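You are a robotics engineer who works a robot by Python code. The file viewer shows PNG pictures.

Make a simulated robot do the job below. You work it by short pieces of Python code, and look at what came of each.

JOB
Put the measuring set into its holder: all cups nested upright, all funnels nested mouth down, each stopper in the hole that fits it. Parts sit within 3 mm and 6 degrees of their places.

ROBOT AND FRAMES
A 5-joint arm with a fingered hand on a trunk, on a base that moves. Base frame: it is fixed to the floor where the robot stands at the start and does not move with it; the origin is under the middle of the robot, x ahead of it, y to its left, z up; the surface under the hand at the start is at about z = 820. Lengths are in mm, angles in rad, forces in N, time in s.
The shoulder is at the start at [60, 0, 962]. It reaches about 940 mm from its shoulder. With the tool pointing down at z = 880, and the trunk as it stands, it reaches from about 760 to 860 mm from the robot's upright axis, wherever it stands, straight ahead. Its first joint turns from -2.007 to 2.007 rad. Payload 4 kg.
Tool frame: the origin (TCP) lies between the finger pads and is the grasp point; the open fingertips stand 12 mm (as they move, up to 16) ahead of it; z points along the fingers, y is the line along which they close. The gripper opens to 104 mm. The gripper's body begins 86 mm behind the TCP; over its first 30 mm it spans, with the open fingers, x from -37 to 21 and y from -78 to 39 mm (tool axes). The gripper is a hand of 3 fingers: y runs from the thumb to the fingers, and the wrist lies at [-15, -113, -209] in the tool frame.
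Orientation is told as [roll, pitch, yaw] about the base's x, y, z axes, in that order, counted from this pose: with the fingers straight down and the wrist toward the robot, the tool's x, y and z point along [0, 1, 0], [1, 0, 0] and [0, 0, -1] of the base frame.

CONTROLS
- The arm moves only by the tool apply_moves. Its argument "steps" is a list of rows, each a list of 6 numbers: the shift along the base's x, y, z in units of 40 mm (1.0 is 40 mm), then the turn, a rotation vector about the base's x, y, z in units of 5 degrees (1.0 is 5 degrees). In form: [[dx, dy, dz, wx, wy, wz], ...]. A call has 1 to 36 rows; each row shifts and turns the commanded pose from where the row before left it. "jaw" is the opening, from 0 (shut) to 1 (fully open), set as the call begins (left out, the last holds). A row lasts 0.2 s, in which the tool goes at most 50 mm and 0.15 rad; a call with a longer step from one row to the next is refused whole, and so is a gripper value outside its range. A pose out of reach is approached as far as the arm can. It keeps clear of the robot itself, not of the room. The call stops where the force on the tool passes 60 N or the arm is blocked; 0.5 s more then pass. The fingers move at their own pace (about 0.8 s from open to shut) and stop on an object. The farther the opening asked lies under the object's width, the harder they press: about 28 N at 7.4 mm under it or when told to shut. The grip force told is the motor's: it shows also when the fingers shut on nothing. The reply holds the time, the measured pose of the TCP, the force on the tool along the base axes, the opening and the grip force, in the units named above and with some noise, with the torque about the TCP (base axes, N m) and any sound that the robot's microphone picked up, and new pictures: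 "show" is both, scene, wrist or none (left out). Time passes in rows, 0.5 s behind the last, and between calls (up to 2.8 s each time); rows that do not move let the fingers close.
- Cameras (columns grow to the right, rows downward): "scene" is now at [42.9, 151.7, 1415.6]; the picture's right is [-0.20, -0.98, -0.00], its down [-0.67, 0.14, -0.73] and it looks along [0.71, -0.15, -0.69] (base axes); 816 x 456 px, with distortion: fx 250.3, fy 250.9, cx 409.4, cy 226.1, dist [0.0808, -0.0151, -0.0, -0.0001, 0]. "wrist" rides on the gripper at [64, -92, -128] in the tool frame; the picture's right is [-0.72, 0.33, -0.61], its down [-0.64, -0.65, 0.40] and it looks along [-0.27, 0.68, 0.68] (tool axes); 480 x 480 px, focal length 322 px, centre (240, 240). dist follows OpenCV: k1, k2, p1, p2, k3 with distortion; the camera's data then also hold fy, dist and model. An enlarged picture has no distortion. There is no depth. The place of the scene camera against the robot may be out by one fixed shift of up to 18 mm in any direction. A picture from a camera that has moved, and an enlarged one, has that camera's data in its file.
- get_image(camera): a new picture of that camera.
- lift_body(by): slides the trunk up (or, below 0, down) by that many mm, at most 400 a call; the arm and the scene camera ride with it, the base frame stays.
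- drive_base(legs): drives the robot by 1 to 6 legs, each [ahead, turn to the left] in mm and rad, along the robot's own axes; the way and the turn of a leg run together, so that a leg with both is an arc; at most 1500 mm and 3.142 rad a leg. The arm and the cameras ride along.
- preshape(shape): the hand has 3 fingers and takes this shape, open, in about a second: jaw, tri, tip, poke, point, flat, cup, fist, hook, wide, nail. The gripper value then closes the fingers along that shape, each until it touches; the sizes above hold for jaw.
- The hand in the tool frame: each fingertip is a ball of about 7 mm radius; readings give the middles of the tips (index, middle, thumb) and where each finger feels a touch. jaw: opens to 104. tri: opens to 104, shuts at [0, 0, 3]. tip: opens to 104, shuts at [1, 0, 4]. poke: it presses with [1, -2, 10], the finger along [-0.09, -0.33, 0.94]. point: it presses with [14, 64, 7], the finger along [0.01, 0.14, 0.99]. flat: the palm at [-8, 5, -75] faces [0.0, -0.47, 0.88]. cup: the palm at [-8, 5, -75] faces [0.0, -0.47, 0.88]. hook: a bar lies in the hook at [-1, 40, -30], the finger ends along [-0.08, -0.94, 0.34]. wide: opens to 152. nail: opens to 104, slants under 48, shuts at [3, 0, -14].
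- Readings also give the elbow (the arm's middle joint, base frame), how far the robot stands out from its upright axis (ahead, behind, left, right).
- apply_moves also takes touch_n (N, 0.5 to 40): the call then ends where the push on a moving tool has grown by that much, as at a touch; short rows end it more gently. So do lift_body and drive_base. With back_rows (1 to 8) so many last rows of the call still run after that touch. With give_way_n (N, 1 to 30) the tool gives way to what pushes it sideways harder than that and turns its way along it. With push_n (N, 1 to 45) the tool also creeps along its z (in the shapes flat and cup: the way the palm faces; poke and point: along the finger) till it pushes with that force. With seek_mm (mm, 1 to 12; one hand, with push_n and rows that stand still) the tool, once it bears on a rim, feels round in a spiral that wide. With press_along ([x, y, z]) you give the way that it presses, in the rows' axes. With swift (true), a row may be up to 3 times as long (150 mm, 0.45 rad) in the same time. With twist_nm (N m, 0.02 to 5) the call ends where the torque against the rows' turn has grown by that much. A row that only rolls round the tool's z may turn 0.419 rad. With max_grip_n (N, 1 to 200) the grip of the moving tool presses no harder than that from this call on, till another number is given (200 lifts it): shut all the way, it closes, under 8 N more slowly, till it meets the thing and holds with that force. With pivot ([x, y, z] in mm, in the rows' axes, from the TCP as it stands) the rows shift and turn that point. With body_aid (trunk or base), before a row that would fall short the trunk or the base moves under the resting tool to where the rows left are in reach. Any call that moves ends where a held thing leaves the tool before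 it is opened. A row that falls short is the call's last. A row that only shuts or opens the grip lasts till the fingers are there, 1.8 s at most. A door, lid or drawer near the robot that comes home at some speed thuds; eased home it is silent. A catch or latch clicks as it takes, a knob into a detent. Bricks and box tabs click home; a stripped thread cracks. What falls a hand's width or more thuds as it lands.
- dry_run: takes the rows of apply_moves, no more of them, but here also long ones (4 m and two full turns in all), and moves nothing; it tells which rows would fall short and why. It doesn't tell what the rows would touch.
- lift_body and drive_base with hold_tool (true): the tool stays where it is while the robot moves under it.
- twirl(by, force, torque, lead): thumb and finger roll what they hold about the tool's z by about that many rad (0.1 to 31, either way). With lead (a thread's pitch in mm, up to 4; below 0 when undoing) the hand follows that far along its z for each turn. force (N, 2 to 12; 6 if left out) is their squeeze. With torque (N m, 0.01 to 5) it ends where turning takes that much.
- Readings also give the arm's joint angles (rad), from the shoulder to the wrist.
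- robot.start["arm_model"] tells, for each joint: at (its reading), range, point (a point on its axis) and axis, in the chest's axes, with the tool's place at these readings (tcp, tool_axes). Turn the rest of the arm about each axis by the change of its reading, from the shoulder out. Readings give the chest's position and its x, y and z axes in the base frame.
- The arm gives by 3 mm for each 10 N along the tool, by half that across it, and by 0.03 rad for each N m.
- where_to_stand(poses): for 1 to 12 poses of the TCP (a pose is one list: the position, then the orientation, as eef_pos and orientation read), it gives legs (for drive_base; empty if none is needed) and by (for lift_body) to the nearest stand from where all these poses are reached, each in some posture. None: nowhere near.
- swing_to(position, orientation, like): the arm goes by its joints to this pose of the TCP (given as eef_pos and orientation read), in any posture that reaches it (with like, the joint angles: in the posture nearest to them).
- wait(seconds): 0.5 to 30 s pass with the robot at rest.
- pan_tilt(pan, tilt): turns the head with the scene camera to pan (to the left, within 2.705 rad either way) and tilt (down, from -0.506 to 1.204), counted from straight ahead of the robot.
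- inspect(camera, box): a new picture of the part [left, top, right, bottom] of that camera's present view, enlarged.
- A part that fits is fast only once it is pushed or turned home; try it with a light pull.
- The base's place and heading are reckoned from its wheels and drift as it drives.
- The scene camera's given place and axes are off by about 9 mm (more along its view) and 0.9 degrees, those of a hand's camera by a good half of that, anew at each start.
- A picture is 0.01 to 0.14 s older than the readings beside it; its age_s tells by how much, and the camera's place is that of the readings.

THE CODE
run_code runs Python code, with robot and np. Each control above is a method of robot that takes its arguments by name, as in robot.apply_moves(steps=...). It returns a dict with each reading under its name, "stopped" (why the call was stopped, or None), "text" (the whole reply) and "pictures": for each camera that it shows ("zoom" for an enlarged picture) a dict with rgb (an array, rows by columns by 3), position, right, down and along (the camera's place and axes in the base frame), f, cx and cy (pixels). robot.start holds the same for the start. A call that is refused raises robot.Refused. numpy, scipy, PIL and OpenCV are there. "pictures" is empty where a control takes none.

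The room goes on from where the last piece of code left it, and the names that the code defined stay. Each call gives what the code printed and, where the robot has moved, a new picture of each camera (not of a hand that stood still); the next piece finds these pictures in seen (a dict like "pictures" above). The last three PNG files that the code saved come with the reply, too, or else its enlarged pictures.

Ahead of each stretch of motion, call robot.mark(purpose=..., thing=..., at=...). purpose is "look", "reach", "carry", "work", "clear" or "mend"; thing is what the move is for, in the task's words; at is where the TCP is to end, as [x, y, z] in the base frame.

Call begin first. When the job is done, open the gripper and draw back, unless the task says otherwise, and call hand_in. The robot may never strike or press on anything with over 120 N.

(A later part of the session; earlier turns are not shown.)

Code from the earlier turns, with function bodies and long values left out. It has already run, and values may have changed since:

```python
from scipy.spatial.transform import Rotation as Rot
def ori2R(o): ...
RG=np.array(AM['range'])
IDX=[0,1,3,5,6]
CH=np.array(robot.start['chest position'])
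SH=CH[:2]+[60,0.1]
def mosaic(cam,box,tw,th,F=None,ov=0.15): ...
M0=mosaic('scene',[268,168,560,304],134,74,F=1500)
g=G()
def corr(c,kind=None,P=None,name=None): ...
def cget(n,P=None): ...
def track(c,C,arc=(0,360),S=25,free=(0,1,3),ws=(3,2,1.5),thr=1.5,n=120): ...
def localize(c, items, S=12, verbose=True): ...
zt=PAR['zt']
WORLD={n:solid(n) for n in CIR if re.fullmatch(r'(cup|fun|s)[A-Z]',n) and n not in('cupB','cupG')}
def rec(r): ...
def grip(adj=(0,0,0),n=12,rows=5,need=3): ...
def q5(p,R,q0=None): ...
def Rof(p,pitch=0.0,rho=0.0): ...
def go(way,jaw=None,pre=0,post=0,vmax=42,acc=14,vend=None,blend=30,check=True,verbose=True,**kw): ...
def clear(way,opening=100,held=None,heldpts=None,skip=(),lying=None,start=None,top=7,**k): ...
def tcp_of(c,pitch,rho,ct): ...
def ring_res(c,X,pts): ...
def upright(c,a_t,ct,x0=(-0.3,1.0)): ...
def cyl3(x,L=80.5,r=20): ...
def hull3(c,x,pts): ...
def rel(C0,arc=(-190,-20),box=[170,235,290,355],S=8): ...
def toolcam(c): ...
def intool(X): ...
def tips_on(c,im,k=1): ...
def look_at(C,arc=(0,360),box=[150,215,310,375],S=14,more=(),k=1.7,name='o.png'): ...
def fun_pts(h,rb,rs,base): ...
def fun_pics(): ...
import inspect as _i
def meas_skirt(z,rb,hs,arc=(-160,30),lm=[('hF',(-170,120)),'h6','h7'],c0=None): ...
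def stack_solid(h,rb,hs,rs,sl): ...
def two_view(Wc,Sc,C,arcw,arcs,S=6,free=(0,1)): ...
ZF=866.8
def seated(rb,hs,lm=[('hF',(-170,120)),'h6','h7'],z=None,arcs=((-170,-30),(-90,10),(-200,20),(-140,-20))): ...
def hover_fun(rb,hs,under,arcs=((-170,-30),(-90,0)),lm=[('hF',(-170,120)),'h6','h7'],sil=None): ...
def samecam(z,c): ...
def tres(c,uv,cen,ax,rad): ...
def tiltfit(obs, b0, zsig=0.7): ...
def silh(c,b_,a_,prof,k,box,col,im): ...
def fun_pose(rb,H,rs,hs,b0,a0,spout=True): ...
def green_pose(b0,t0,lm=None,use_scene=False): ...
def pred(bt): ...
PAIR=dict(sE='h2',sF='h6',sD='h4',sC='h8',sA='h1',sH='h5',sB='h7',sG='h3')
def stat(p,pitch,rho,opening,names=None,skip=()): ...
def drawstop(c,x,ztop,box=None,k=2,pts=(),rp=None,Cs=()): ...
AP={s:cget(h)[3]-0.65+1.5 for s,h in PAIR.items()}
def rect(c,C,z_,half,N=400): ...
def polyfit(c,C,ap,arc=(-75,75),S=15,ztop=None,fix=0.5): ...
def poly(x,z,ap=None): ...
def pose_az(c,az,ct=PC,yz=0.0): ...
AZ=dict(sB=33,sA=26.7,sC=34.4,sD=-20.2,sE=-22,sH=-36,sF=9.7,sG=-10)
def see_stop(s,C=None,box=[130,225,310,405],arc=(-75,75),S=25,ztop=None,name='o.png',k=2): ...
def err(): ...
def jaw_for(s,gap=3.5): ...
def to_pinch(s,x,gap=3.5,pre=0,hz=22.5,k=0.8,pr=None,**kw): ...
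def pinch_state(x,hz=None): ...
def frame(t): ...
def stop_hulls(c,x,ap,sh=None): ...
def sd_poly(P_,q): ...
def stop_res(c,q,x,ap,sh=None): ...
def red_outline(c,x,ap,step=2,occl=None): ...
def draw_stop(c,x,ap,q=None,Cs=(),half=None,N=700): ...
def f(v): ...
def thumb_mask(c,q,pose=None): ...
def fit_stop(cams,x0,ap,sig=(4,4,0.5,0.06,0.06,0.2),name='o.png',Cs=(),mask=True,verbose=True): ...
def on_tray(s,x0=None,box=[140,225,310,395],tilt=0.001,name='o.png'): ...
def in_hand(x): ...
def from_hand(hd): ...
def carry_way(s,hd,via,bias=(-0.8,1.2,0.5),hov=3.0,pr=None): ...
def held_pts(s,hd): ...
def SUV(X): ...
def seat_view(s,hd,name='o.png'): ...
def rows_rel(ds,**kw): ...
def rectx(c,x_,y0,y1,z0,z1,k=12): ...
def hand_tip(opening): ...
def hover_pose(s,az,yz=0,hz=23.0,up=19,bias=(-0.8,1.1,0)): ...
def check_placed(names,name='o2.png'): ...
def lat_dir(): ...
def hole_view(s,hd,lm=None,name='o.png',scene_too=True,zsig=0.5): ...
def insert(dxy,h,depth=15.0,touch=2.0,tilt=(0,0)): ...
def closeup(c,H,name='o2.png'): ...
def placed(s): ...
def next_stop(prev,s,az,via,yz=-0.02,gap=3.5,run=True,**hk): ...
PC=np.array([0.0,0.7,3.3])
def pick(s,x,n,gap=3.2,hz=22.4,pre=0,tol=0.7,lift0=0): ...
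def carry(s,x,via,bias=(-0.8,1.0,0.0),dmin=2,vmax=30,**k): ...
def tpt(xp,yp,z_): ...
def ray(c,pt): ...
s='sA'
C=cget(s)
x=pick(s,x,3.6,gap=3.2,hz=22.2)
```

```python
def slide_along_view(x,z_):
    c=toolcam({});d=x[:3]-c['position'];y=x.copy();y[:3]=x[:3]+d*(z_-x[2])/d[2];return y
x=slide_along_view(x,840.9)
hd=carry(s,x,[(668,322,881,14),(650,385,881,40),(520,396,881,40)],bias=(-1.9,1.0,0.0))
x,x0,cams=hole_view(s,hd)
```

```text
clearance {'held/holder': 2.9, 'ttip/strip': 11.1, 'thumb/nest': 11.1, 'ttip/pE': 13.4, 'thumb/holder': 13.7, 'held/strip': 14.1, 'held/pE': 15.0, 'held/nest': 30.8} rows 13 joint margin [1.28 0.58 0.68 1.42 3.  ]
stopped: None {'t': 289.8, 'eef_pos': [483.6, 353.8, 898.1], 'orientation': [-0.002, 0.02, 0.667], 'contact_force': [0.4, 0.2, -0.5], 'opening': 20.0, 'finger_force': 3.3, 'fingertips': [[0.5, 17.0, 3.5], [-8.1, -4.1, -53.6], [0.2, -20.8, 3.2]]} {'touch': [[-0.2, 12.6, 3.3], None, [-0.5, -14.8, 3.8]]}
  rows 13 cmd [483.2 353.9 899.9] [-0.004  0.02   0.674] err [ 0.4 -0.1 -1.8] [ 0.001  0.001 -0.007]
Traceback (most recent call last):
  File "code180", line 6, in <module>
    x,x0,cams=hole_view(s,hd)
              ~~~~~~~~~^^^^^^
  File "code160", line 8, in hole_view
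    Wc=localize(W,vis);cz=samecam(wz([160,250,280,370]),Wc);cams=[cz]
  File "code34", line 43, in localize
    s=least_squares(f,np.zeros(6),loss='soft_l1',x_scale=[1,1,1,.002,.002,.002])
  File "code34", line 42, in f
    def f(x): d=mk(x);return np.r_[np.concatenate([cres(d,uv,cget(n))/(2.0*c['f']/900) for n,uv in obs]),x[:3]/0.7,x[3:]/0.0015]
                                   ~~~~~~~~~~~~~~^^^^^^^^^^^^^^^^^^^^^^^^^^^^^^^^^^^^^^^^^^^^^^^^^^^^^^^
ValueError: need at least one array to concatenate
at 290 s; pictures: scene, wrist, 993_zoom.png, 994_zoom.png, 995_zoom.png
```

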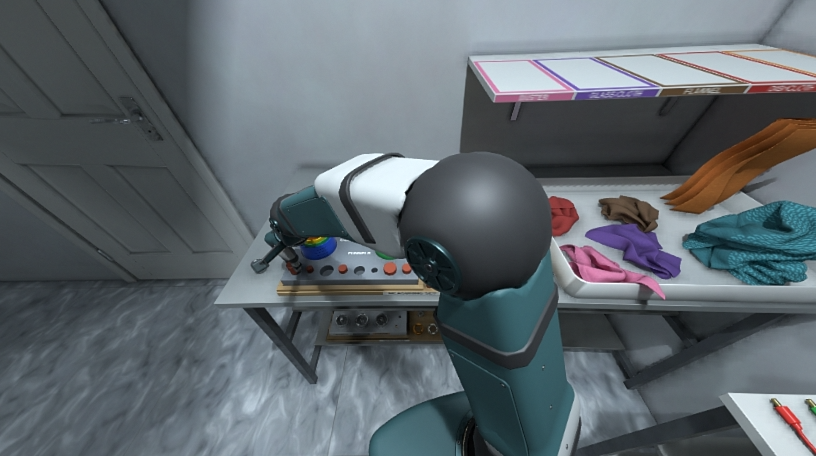

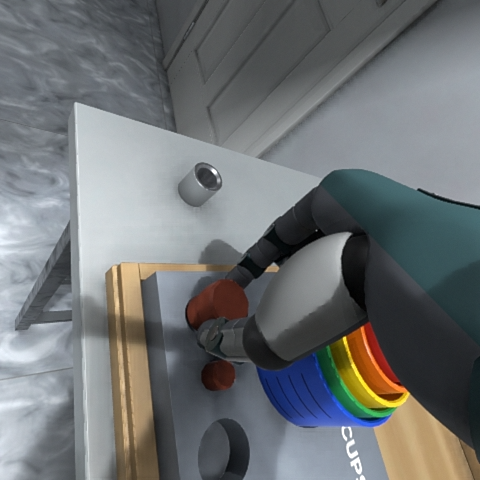

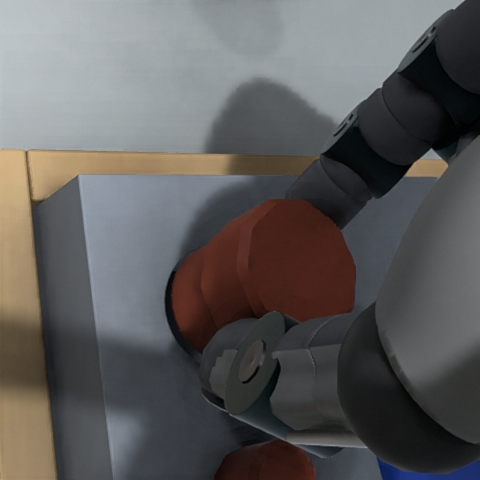

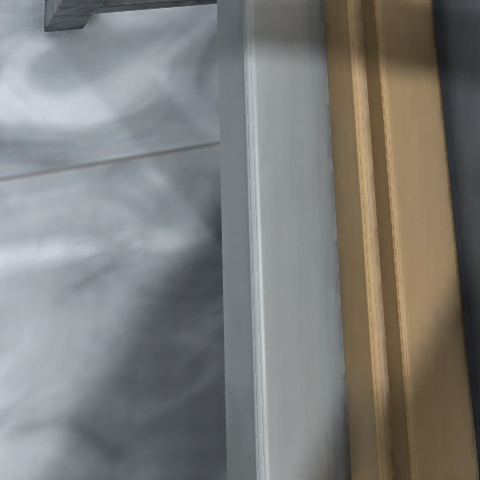

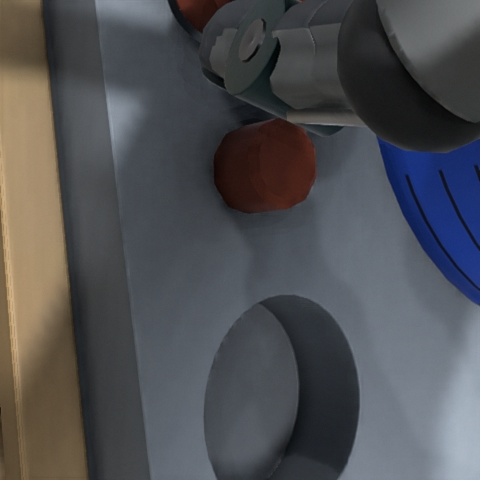

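```python
src=_i.getsource(hole_view).replace("    Wc=localize(W,vis)","    if force: vis=force\n    Wc=localize(W,vis)").replace("zsig=0.5):","zsig=0.5,force=None):")
exec(src)
x,x0,cams=hole_view(s,hd,force=['h3'],zsig=0.3)
H=cget('h1');D,uv,e=track(cams[0],H,(-45,25),0,free=(0,1),ws=(2.5,2,1.5));print((D-H).round(2),len(uv),e)
closeup(cams[0],H)
```

```text
lm h3 [-0.1  0.   0.   0.1] 85 0.17
   pose corr [0.08 0.13 0.14] [-0. -0.  0.]
  predicted offset [-0.82  0.4   2.81] [-1.1 -0.2]
  stopper base [483.5  352.58 873.35] tilt [-2.3 -0.2] phase 3.1 sd [0.2  0.12 0.28] [0.6 0.4 1.3] n [204]
  wrist offset [-0.31  0.37  2.59]
[ 0.   -0.02  0.    0.  ] 23 0.09790551185723867
at 290 s; pictures: o.png, o2.png
```

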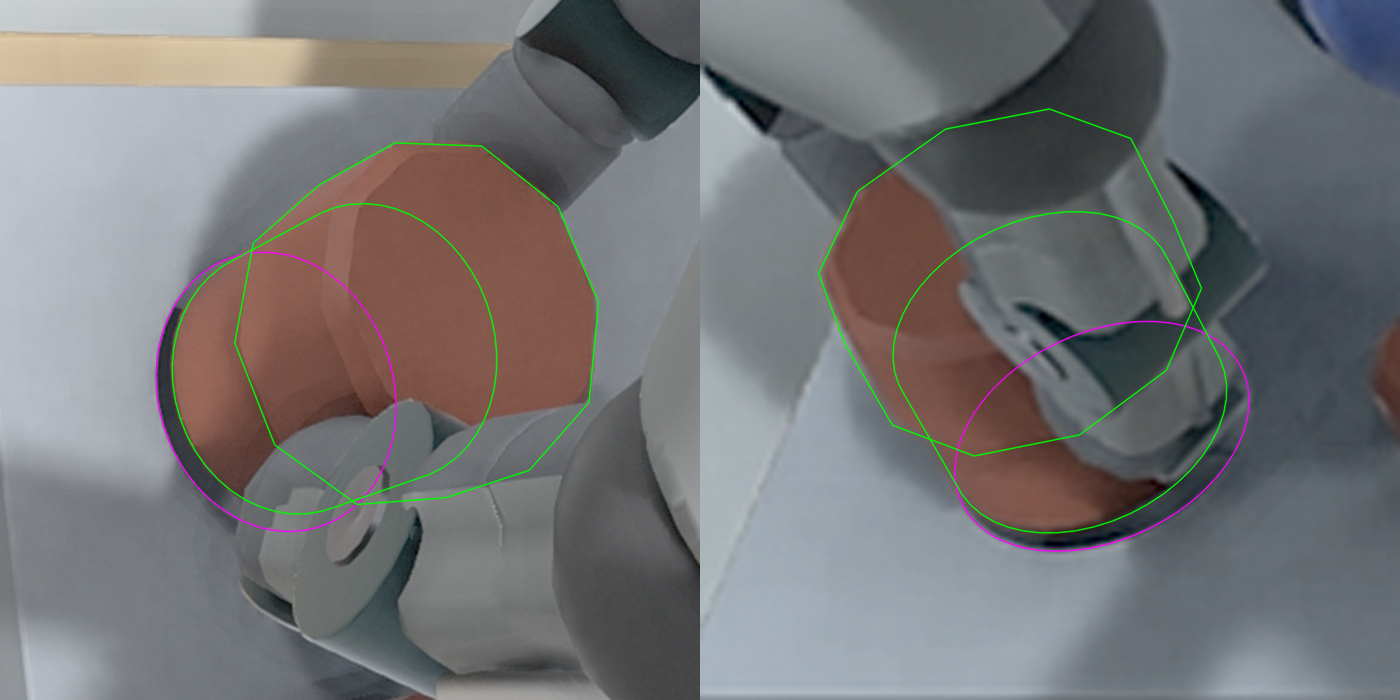

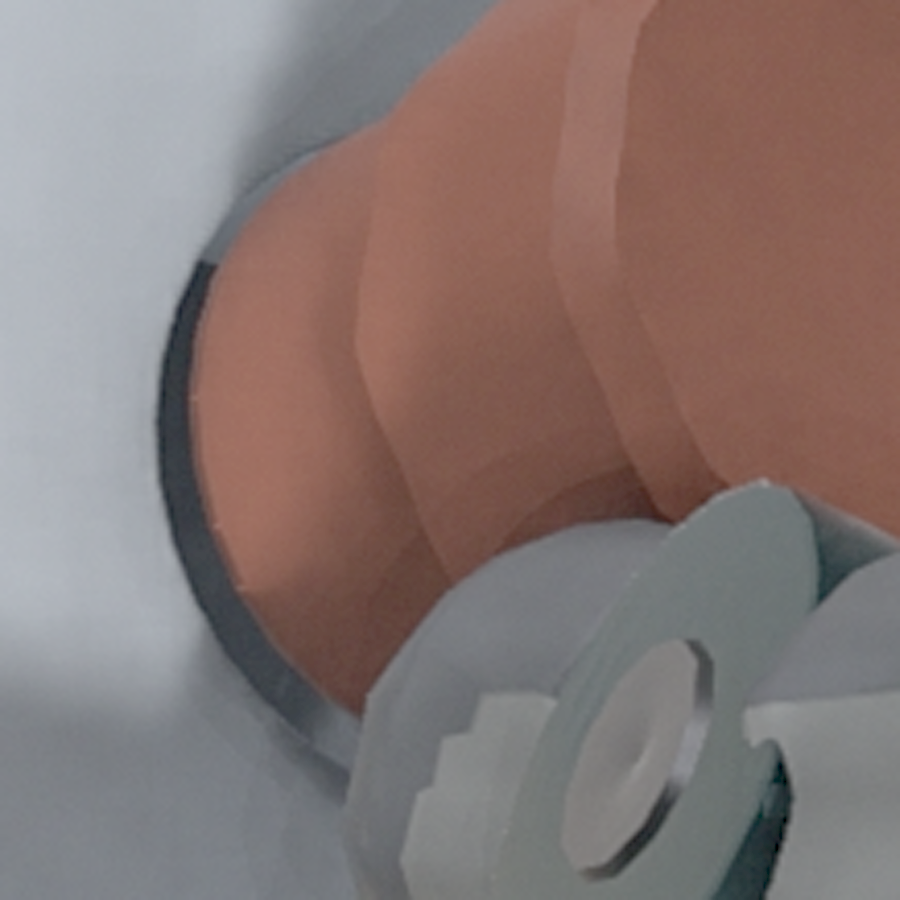

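```python
def insert2(x,H,cam,depth=12.6,touch=2.3,fwd=0.7):
    o=x[:3]-H[:3];u=(H[:3]-cam['position'])[:2];u/=np.linalg.norm(u);a0=o[:2]@u;fin=-22*x[3:5]*0.8
    P=[np.r_[0.4*o[:2]+0.6*u*min(max(a0,-0.9),0),(o[2]+0.9)/2],np.r_[u*min(max(a0,-0.6),0),0.9],np.r_[u*fwd,-1.0],np.r_[u*fwd*0.8+0.2*fin,-3.6],np.r_[u*fwd*0.4+0.6*fin,-7],np.r_[fin,-10.3],np.r_[fin,-depth]]
    ds=np.diff(np.r_[[o],P],axis=0);print(ds.round(2).tolist());z0=g.p[2];r=rows_rel(ds,touch_n=touch);print('  depth',round(z0-g.p[2]-o[2],1));return r
r=insert2(x,H,cams[0])
seat_view(s,hd)
```

```text
[[0.01, -0.23, -0.84], [0.01, -0.15, -0.84], [0.99, 0.06, -1.9], [-0.0, 0.01, -2.6], [-0.0, 0.01, -3.4], [-0.0, 0.01, -3.3], [0.0, 0.0, -2.3]]
stopped: None {'t': 291.6, 'eef_pos': [484.9, 353.4, 884.3], 'orientation': [-0.001, 0.016, 0.669], 'contact_force': [0.4, 1.0, 0.4], 'opening': 20.0, 'finger_force': 3.8, 'fingertips': [[0.5, 17.0, 3.5], [-8.1, -4.1, -53.6], [0.2, -20.8, 3.2]]} {'touch': [[-0.2, 13.4, 4.6], None, [-1.2, -14.9, 3.4]]}
  moved [  1.   -0.3 -15.2] err [ 0.7 -0.2 -0.4]
  depth 12.6
  base by readings, from hole [ -0.1   0.6 -12.6]
at 292 s; pictures: scene, wrist, o.png
```

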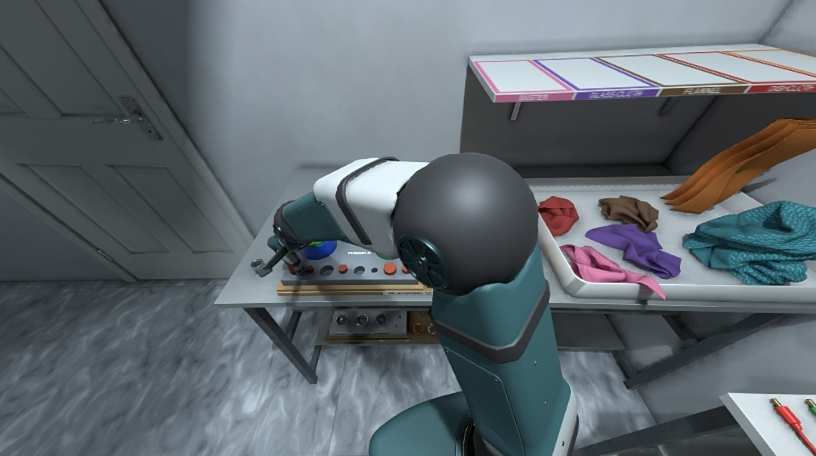

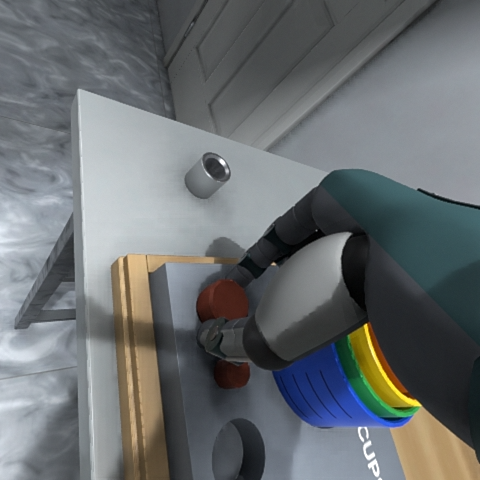

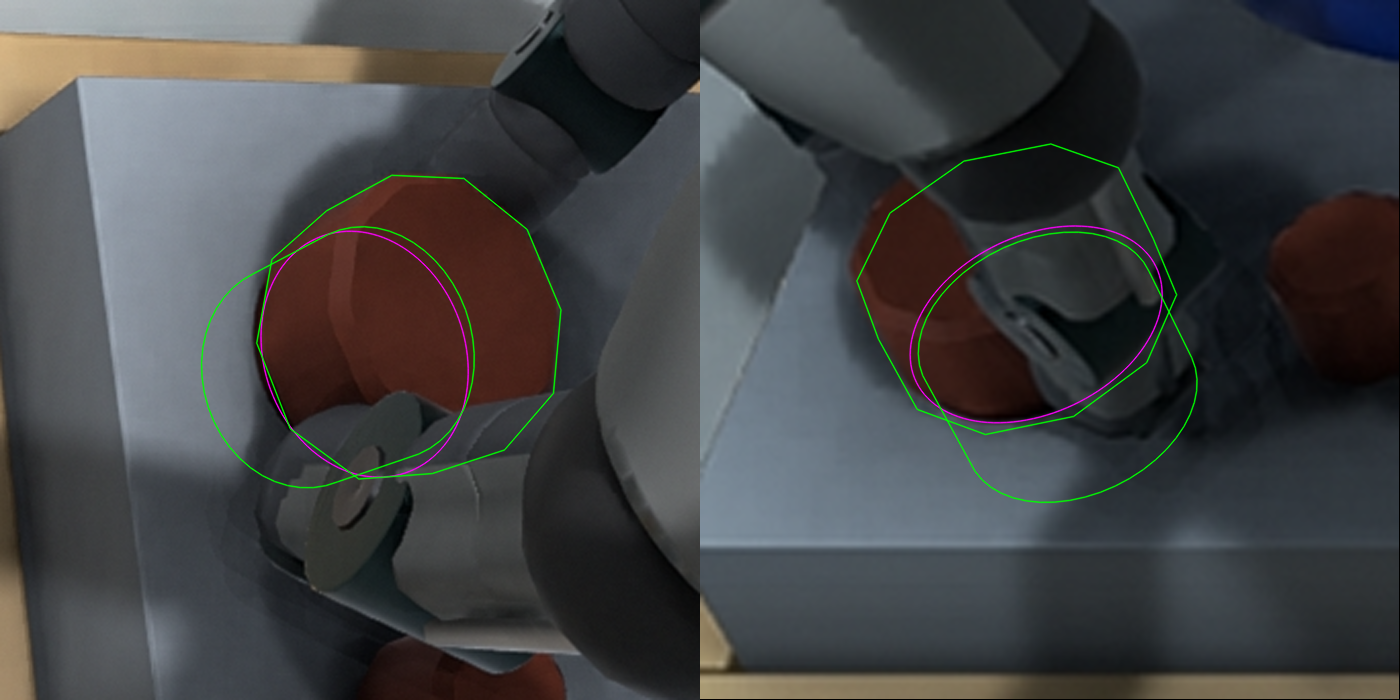

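```python
placed('sA');SH0=SH.copy();CH0=CH.copy();print(SH0,CH0)
BACK=75.0
SH=SH0-[BACK,0];CH=CH0-[BACK,0,0]
AZ.update(sF=9.7,sH=-36,sG=-10)
for s_ in('sF','sH','sG'):
    C=cget(s_);H=cget(PAIR[s_]);p,pi_,rh=pose_az(np.r_[C[:2],zt+22.4],AZ[s_],yz=-0.02);q=tcp_of(np.r_[H[:2],H[2]+9.5],pi_,rh,PC)
    mg=lambda p:(lambda qq:np.minimum(qq-RG[:,0],RG[:,1]-qq)[IDX].min().round(2))(q5(p,Rof(p,pi_,rh))[0])
    W0_=dict(WORLD)
    if s_!='sF': WORLD['pF']=dict(xy=cget('h6')[:2],prof=[(865,9.5),(884.2,9.5)])
    print(s_,round(pi_,3),round(rh,3),'margins',mg(p),mg(q),'\n   pick',stat(p,pi_,rh,2*AP[s_]+6.4,skip=(s_,'tray')),'\n   place open',stat(q,pi_,rh,2*AP[s_]+7,skip=('holder','strip','tray',s_)))
    WORLD.clear();WORLD.update(W0_)
ph,piF,rhF=hover_pose('sF',9.7,-0.02,hz=22.4,up=36)
SH=SH0.copy();CH=CH0.copy()
pre=ph+[BACK,0,0]
way=[[*(g.p+[0,0,10]),g.pitch,4,g.rho],[g.p[0]-6,g.p[1]-3,916,g.pitch,16,g.rho],[438,240,916,g.pitch,50,g.rho],[425,85,916,piF,50,rhF],[*pre,piF,0,rhF]]
print(pre);clear(way,2*AP['sA']+7,skip=('pA','holder'),top=8)
```

```text
[59.2 -0.5] [ -0.8  -0.6 961.5]
sF 0.014 -0.158 margins 0.16 0.43 
   pick {'tip/strip': 7.0, 'finger/holder': 10.9, 'finger/pC': 24.3} 
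   place open {'ttip/pB': 6.3, 'finger/stack': 29.2, 'finger/pD': 48.1}
sH 0.02 0.022 margins 0.22 0.49 
   pick {'middle/bin': 15.5, 'ttip/sG': 27.5, 'cam/sF': 190.4} 
   place open {'ttip/pF': 15.0, 'tip/pD': 15.6, 'ttip/pB': 42.1}
sG -0.007 -0.337 margins 0.16 0.62 
   pick {'ttip/sH': 38.8, 'middle/bin': 96.4, 'cam/sF': 159.2} 
   place open {'ttip/pD': 5.0, 'finger/pE': 6.3, 'finger/nest': 11.6}
[462.79837135  27.60444794 903.22886211]
clearance {'ttip/pE': 7.4, 'tip/stack': 15.1, 'ttip/pC': 16.2, 'finger/nest': 18.1, 'tip/pB': 19.1, 'tip/pD': 19.7, 'tip/strip': 22.0, 'tip/tray': 31.0} rows 12 joint margin [1.29 0.11 0.17 1.65 2.84]
at 292 s; pictures: none, as the robot has not moved
```

```python
robot.mark(purpose='reach',thing='stopper (15 mm)',at=[float(v) for v in ph-[0,0,36]])
r=go(way,jaw=jaw_for('sA',3.2),pre=2,acc=12)
check_placed(['sA','sE'])
l0=dict(g.log[-1]);sc0=robot.get_image(camera='scene')['pictures']['scene']
r=robot.drive_base(legs=[[-BACK,0.0]]);rec(r);print(r['text'])
sc1=r['pictures']['scene'];print(sc0['position'],sc1['position'],sc0['along'],sc1['along'],M0['position'],M0['along'])
print(l0['robot x, y, heading'],l0['chest position'],l0['eef_pos'])
```

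```text
stopped: None {'t': 295.8, 'eef_pos': [462.5, 26.0, 902.0], 'orientation': [-0.091, 0.018, 0.166], 'contact_force': [-0.1, -0.2, -0.8], 'opening': 33.7, 'finger_force': 0.1, 'fingertips': [[-0.4, 24.5, 3.3], [-10.2, -3.2, -48.3], [0.0, -25.8, 3.2]]} {}
  rows 15 cmd [462.8  27.6 903.2] [-0.093  0.02   0.172] err [-0.3 -1.6 -1.2] [ 0.002 -0.002 -0.006]
t: 297.1
eef_pos: [388.3, 27.7, 901.3]
orientation: [-0.091, 0.018, 0.168]
contact_force: [-0.4, 0.0, -0.5]
ft_torque: [-0.01, 0.0, 0.03]
opening: 33.7
finger_force: 0.2
shape: tip
fingertips: [[-0.4, 24.5, 3.3], [-10.2, -3.2, -48.3], [0.0, -25.8, 3.2]]
joint angles: [-0.042, -0.133, 0.0, 2.368, 0.0, 0.272, -0.155]
elbow: [-22.0, -0.6, 1304.3]
trunk travel left (down, up): [-475.0, 515.0]
robot x, y, heading: [-73.2, 0.7, -0.001]
stands out: [510.0, 286.0, 326.0, 326.0]
chest position: [-75.6, 0.2, 962.3]
chest axes: [[1.0, 0.0016, 0.0005], [-0.0016, 1.0, -0.0001], [-0.0005, 0.0001, 1.0]]
head pan, tilt: [-0.202, 0.757]
[  42.9  151.9 1415.6] [ -32.4  151.8 1415.6] [ 0.7122 -0.146  -0.6866] [ 0.7127 -0.1449 -0.6863] [  42.9  151.7 1415.6] [ 0.7122 -0.1459 -0.6866]
[0.3, -1.4, -0.0] [0.6, 0.1, 961.9] [462.5, 26.0, 902.0]
at 297 s; pictures: scene, wrist, o2.png
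```

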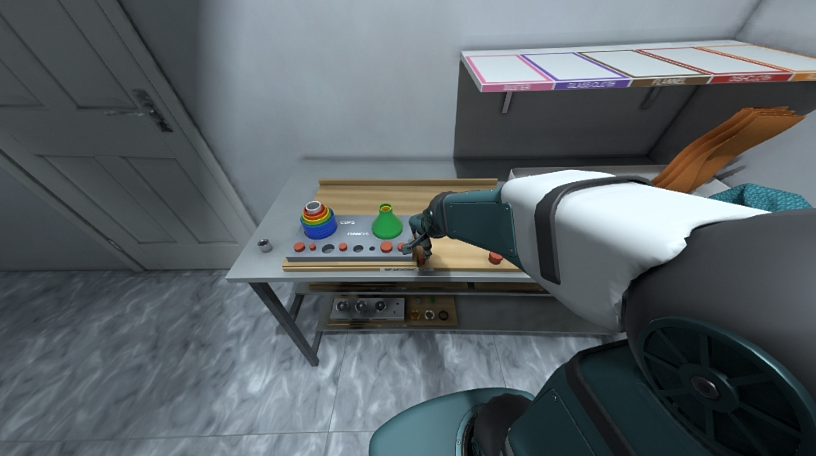

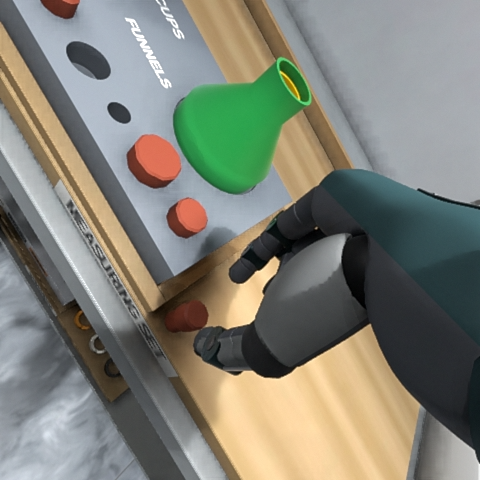

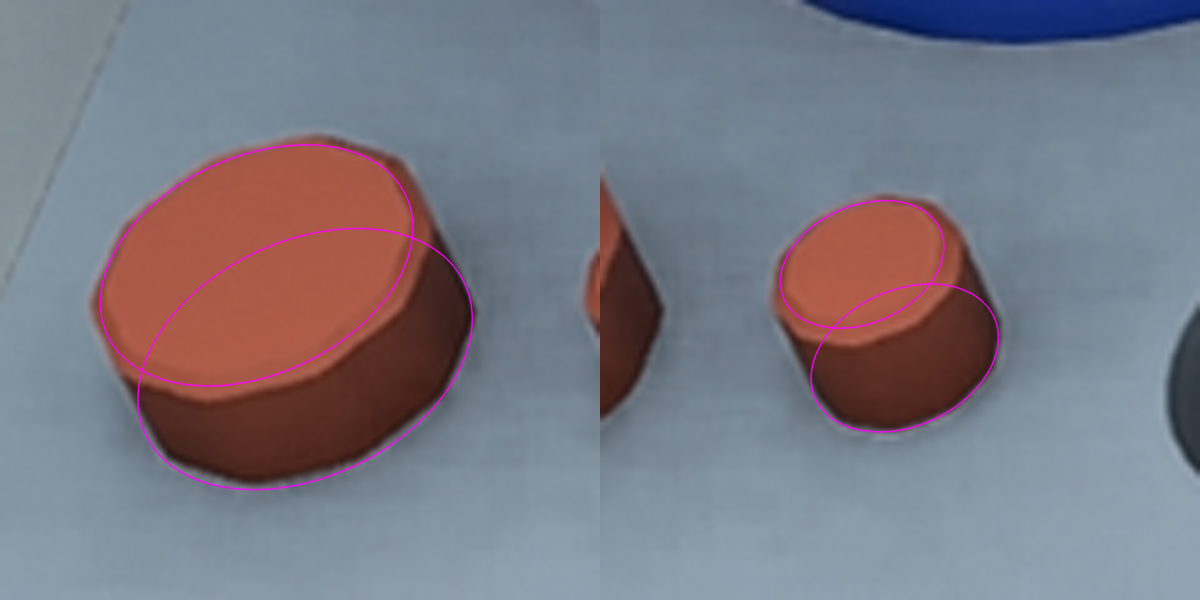

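```python
dS=sc1['position']-sc0['position'];print(dS)
SH=SH0+[dS[0],0.0];CH=CH0+[dS[0],0,0]
g.p=g.p+[dS[0],0.6,0];g.R=Rof(g.p,g.pitch,g.rho);print('err',err().round(1),Rot.from_matrix(ori2R(g.log[-1]['orientation'])@g.R.T).as_rotvec().round(3))
M1={k:np.array(sc1[k]) for k in('position','right','down','along')};SCN=[M1]
def scene(box,name=None):
    c=mosaic('scene',box,134,74,F=1500);c.update(M1);return c
S=scene([280,195,414,269]);c0=corr(S);obs=[]
for n,C,arc in(('h3',cget('h3'),(0,360)),('h5',cget('h5'),(0,360)),('h6',cget('h6'),(0,360)),('green',np.r_[515.3,104.6,ZF+85.6,18.5],(0,360)),('white',np.r_[556.9,300.2,957.7,20],(0,360))):
    D,uv,e=track(c0,C,arc,8,free=(0,1));print(n,(D-C).round(2),round(e,2));obs.append((C,uv))
W=mosaic('wrist',[0,0,290,380],160,160,F=900);Wc=localize(W,['h5','h6'])
```

```text
[-75.3  -0.1   0. ]
err [ 0.8 -0.5 -1.9] [ 0.002 -0.002 -0.006]
h3 [ 0.25 -0.59  0.    0.  ] 0.1
h5 [ 0.26 -0.51  0.    0.  ] 0.07
h6 [ 0.25 -0.56  0.    0.  ] 0.06
green [ 0.82 -0.32  0.    0.  ] 0.17
white [ 0.63 -0.53  0.    0.  ] 0.18
   lm h5 [ 1.3 -1.2  0.  -0.1] 120 0.09
   lm h6 [ 1.4 -1.2  0.  -0. ] 120 0.07
   pose corr [-1.09 -0.09 -1.08] [ 0.0005 -0.001  -0.0001]
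at 297 s; pictures: 1027_zoom.png, 1028_zoom.png, 1029_zoom.png
```

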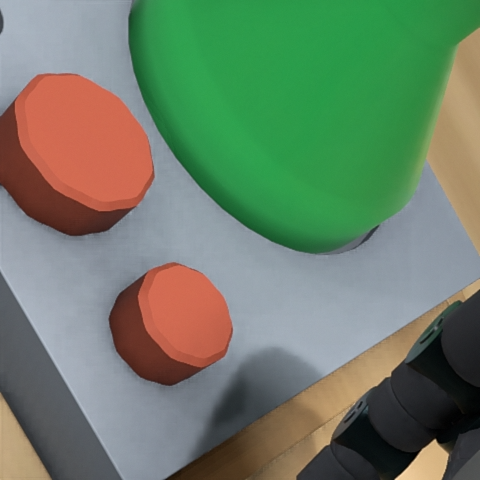

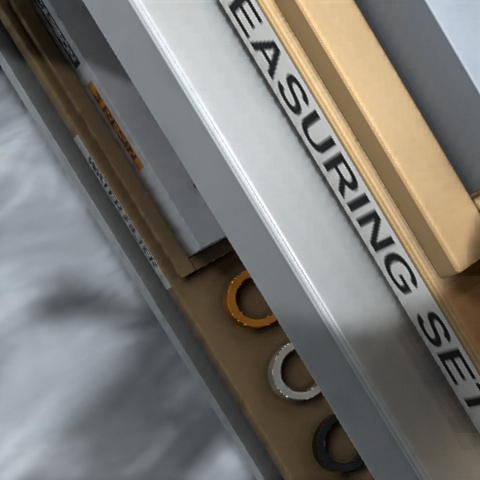

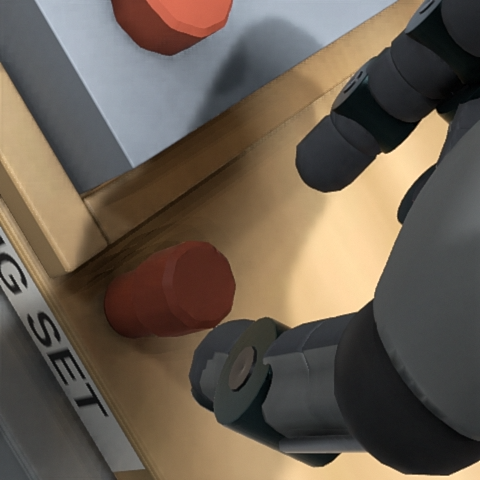

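```python
M1['position']=M1['position']+[-0.25,0.55,0]
s='sF';x=on_tray(s)
def pick(s,x,n,gap=3.2,hz=22.4,pre=0,tol=0.7):
    r=to_pinch(s,x,gap=gap,pre=pre,hz=hz,k=0.7)
    x=on_tray(s,x,name='o.png')
    if r['stopped']: return None
    l=g.log[-1];pe,Re=np.array(l['eef_pos']),ori2R(l['orientation']);d=np.r_[x[:2],x[2]*0.5+zt*0.5+hz]-(pe+Re@PC);print('  pinch off by',d.round(1))
    if np.abs(d).max()>2.5: return None
    la=lat_dir();adj=(d@la)*la*(abs(d@la)>tol)+np.r_[0,0,d[2]]*(abs(d[2])>1.0)+g.R[:,1]*(d@g.R[:,1])*(abs(d@g.R[:,1])>1.5)
    r=grip(adj=adj,n=n,rows=5,need=2)
    return on_tray(s,x,tilt=0.04,name='o2.png')
assert np.hypot(*(x[:2]-cget(s)[:2]))<3
x=pick(s,x,3.0,gap=2.8,tol=0.5)
```

```text
stopper base [387.2   26.4  840.93] tilt [-0.  0.] phase 10.8 sd [0.28 0.17 0.44] [0.1 0.1 1.8] n [138]
  off flats -1.2 base in tool [ 4.4 -0.2 60.2]
  tips rel. to stopper (along, left, height): index [25.7  0.4 56.1] thumb [-24.6   0.8  57. ]
stopped: None {'t': 299.1, 'eef_pos': [387.0, 25.8, 867.4], 'orientation': [-0.092, 0.018, 0.166], 'contact_force': [-0.2, 1.2, 0.3], 'opening': 25.0, 'finger_force': 0.0, 'fingertips': [[0.9, 19.1, 2.4], [-9.2, -3.8, -47.2], [-0.5, -20.4, 2.6]]} {}
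  rows 8 cmd [386.   27.  868.6] [-0.093  0.02   0.171] err [ 1.  -1.2 -1.2] [ 0.001 -0.002 -0.005]
  stopper base [388.    25.35 840.71] tilt [-0.  0.] phase 8.4 sd [0.31 0.16 0.38] [0.1 0.1 2.1] n [136]
  off flats 1.1 base in tool [ 1.8  1.4 26.6]
  tips rel. to stopper (along, left, height): index [18.1  1.3 23. ] thumb [-21.4  -0.1  23.7]
  pinch off by [ 0.3 -0.3 -0.6]
stopped: None {'t': 300.9, 'eef_pos': [386.8, 25.9, 867.6], 'orientation': [-0.092, 0.018, 0.166], 'contact_force': [1.9, 0.5, 0.5], 'opening': 16.6, 'finger_force': 3.1, 'fingertips': [[0.7, 14.9, 4.2], [-9.0, -3.9, -51.3], [0.0, -15.1, 2.8]]} {'mean force': [0.2, -0.16, -0.09], 'touch': [[1.2, 9.8, 4.1], None, [0.0, -8.9, 2.9]]}
  rows 6 cmd [386.   27.  868.6] [-0.093  0.02   0.171] err [ 0.8 -1.1 -1. ] [ 0.001 -0.002 -0.005]
  stopper base [387.3   25.76 841.75] tilt [-0.8  0.4] phase 13.6 sd [0.39 0.21 0.62] [0.7 0.4 2. ] n [124]
  off flats -4.1 base in tool [ 2.2  0.9 25.7]
  tips rel. to stopper (along, left, height): index [14.3  0.5 21.5] thumb [-15.6  -0.   23.5]
at 301 s; pictures: scene, wrist, o.png, o2.png
```

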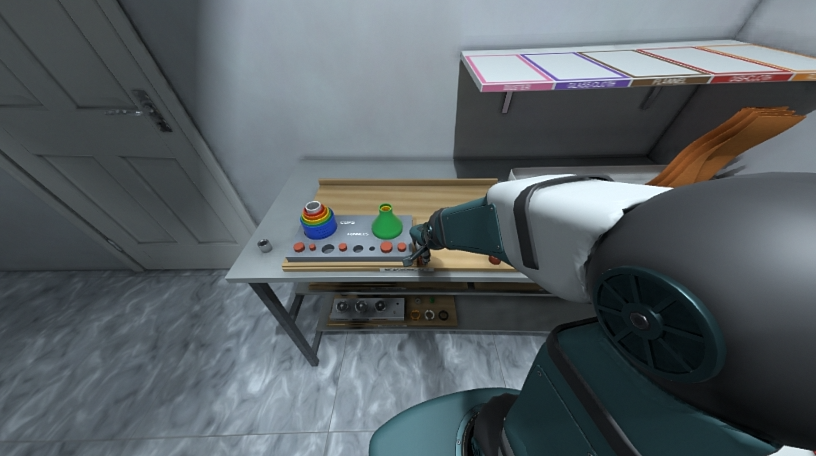

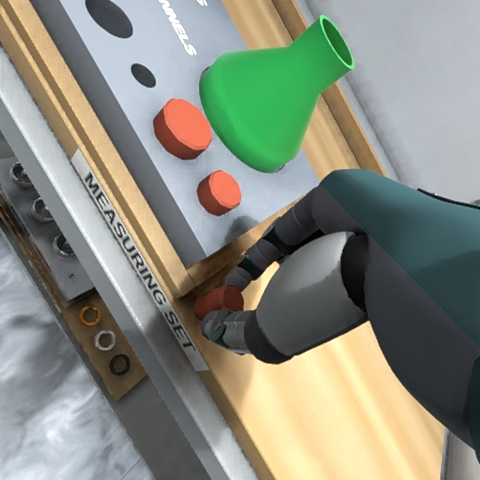

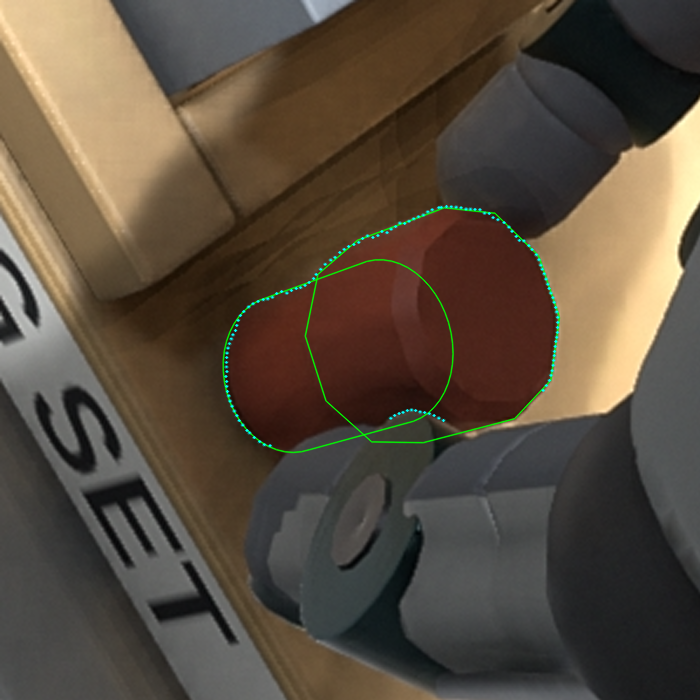

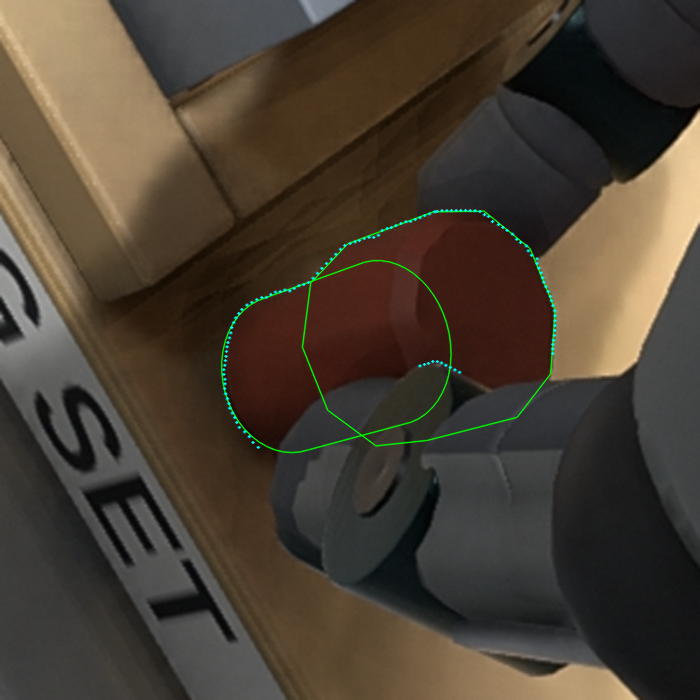

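```python
hd=carry(s,x,[(389,26,893,20),(430,110,893,30)],bias=(-1.5,0.7,0.0))
x,x0,cams=hole_view(s,hd)
```

```text
clearance {'held/holder': 3.1, 'held/strip': 6.8, 'held/pB': 8.7, 'held/pC': 8.7, 'tip/strip': 8.9, 'ttip/pB': 12.4, 'finger/holder': 12.8, 'tip/pC': 22.7} rows 11 joint margin [1.64 0.18 0.15 1.67 2.84]
stopped: None {'t': 303.3, 'eef_pos': [441.6, 157.7, 898.9], 'orientation': [-0.089, 0.025, 0.437], 'contact_force': [-0.7, 0.9, -0.7], 'opening': 16.1, 'finger_force': 3.6, 'fingertips': [[0.7, 14.9, 4.2], [-9.3, -3.8, -52.6], [1.0, -16.0, 2.9]]} {'touch': [[0.9, 10.3, 3.7], None, [0.3, -7.8, 2.2]]}
  rows 11 cmd [440.9 159.  899.6] [-0.093  0.02   0.442] err [ 0.7 -1.3 -0.7] [ 0.002  0.006 -0.005]
   lm h3 [-0.4 -0.9  0.  -0. ] 120 0.08
   lm h5 [-0.5 -0.7  0.  -0. ] 120 0.22
   pose corr [ 0.02 -0.66 -0.09] [ 0.0006 -0.0001 -0.0004]
  predicted offset [-1.28 -0.72  2.35] [-0.4  0.1]
  stopper base [441.92 158.13 873.06] tilt [-1.4 -0.2] phase 25.1 sd [0.32 0.11 0.46] [0.6 0.3 1.9] n [175]
  wrist offset [-0.98 -0.08  2.3 ]
at 303 s; pictures: scene, wrist, o.png
```

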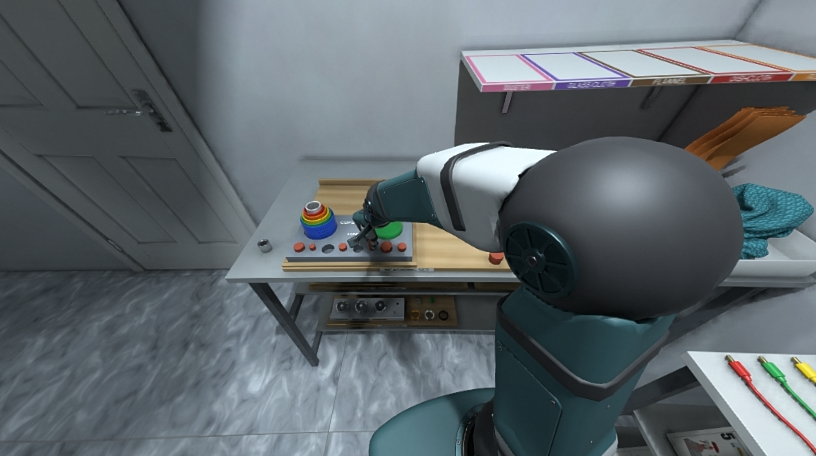

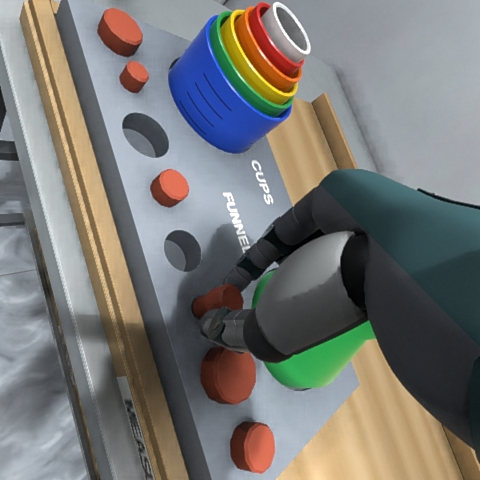

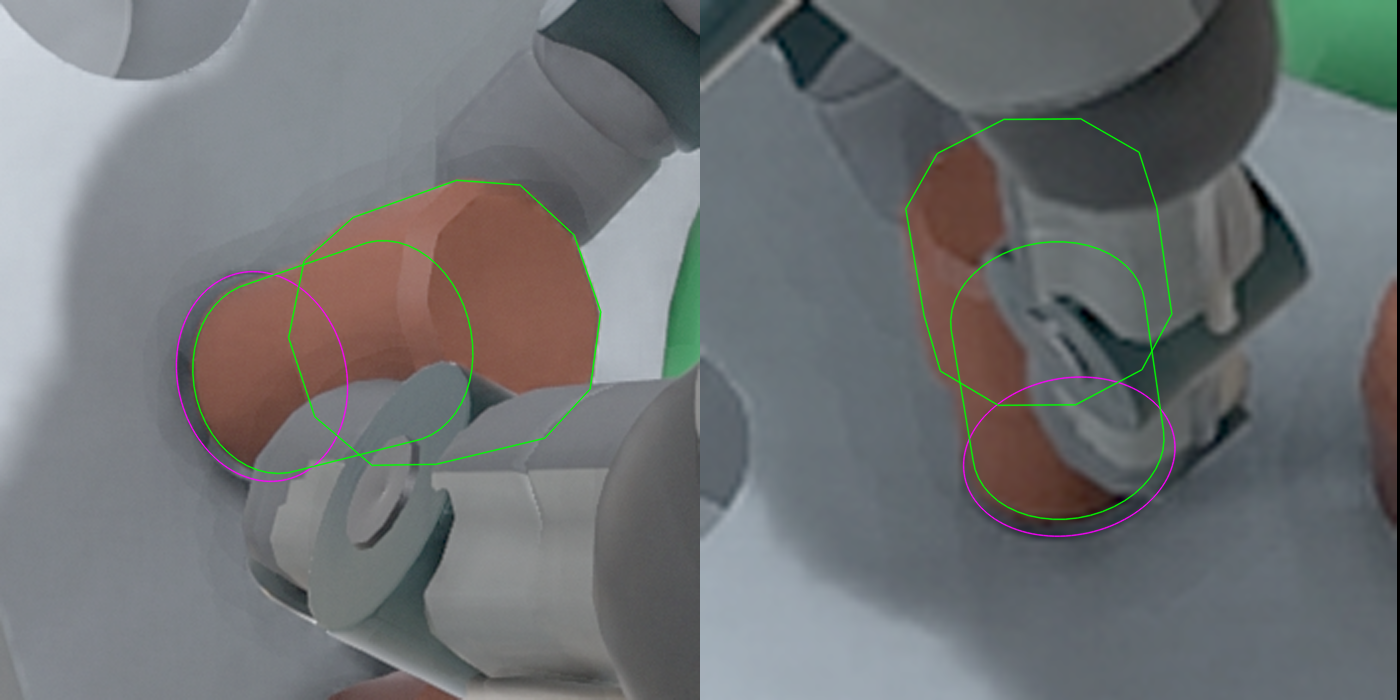

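```python
x[1]+=0.15
r=insert2(x,cget(PAIR[s]),cams[0],fwd=0.6)
seat_view(s,hd)
```

```text
[[0.06, 0.09, -0.7], [0.33, -0.01, -0.7], [1.16, -0.29, -1.9], [-0.03, 0.04, -2.6], [-0.06, 0.09, -3.4], [-0.06, 0.09, -3.3], [0.0, 0.0, -2.3]]
stopped: None {'t': 305.2, 'eef_pos': [443.2, 157.8, 884.4], 'orientation': [-0.092, 0.022, 0.434], 'contact_force': [-0.3, -0.8, 0.5], 'opening': 16.1, 'finger_force': 3.0, 'fingertips': [[0.7, 14.9, 4.2], [-9.3, -3.8, -52.6], [1.0, -16.0, 2.9]]} {'touch': [[1.1, 10.1, 3.9], None, [0.3, -9.3, 3.5]]}
  moved [  1.4   0.  -14.9] err [ 0.9 -1.2 -0.3]
  depth 12.6
  base by readings, from hole [  0.7  -0.5 -12.2]
at 305 s; pictures: scene, wrist, o.png
```

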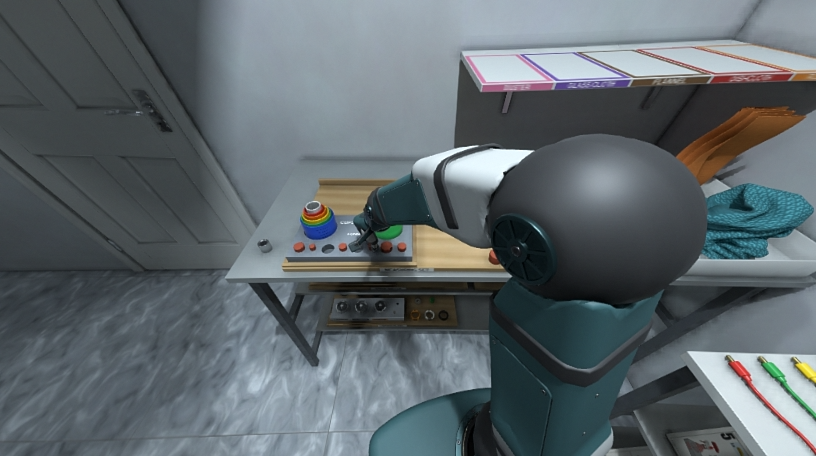

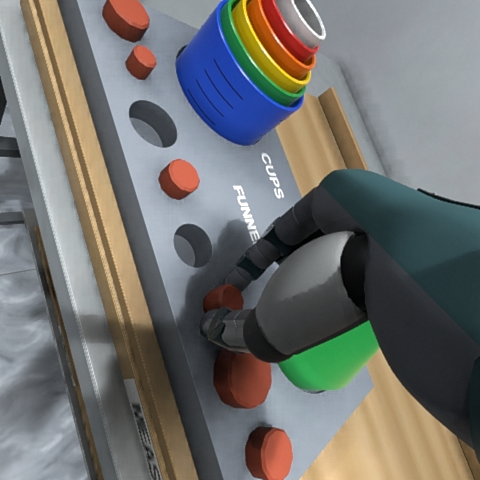

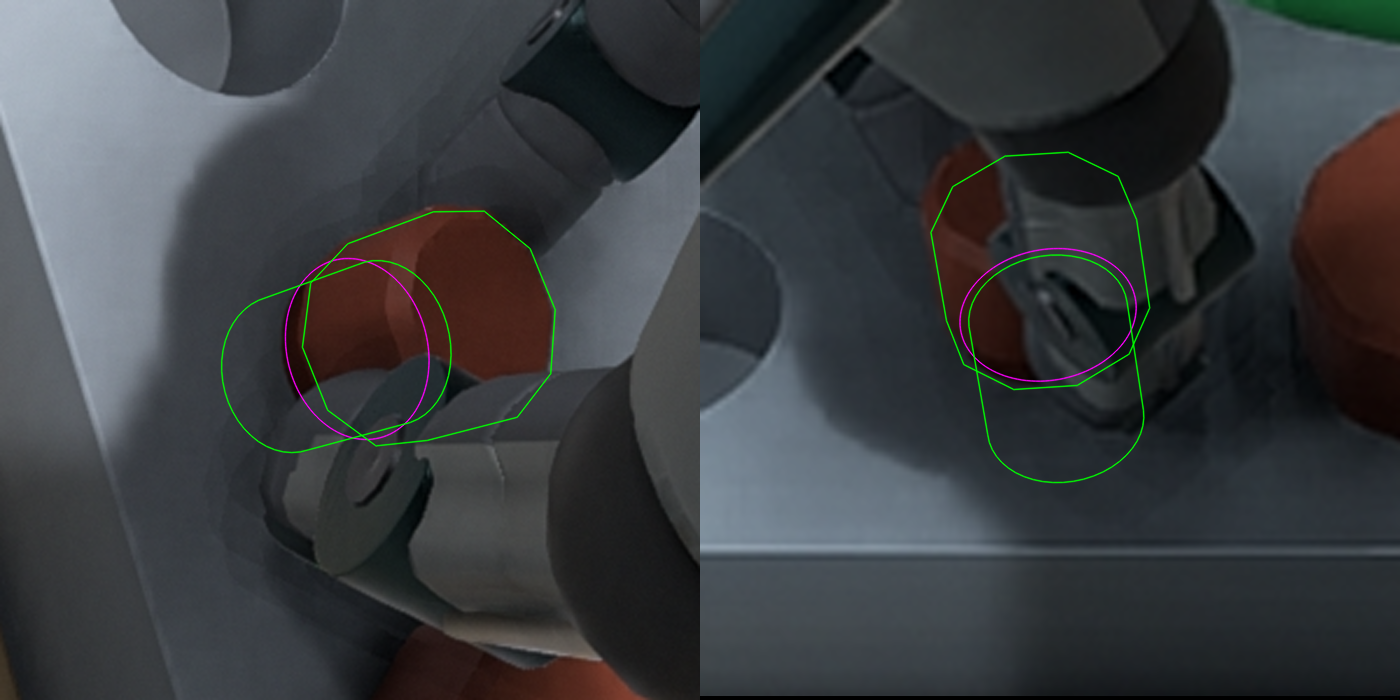

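```python
s='sH'
r=next_stop('sF',s,-36,[(g.p[0]-3,g.p[1]-1,914,16,0.0),(415,50,912,50,0.3)],gap=9.2)
x=on_tray(s);check_placed(['sF','sB'])
```

```text
clearance {'ttip/pB': 6.6, 'tip/sH': 7.5, 'tip/pC': 17.6, 'tip/stack': 18.3, 'middle/bin': 19.0, 'tip/strip': 22.0} rows 14 joint margin [1.35 0.24 0.24 1.69 2.84]
clearance {'tip/pF': 7.4, 'tip/sH': 7.5} rows 14 joint margin [1.35 0.24 0.24 1.69 2.84]
   holder 7.356139955231034
stopped: None {'t': 309.6, 'eef_pos': [345.1, -233.6, 886.3], 'orientation': [0.016, 0.022, -0.631], 'contact_force': [0.7, 0.2, 0.7], 'opening': 38.4, 'finger_force': 0.0, 'fingertips': [[0.9, 25.8, 3.8], [-10.1, -4.2, -47.8], [-0.1, -27.4, 3.2]]} {}
  rows 17 cmd [ 342.7 -231.2  886.8] [ 0.013  0.02  -0.627] err [ 2.4 -2.4 -0.5] [ 0.003  0.    -0.004]
  stopper base [ 344.37 -233.34  840.48] tilt [0. 0.] phase 34.8 sd [0.1  0.19 0.31] [0.1 0.1 1. ] n [170]
  off flats 1.1 base in tool [-1.   0.3 45.8]
  tips rel. to stopper (along, left, height): index [26.5  1.2 40.4] thumb [-26.7   0.2  42.1]
at 310 s; pictures: scene, wrist, o.png, o2.png
```

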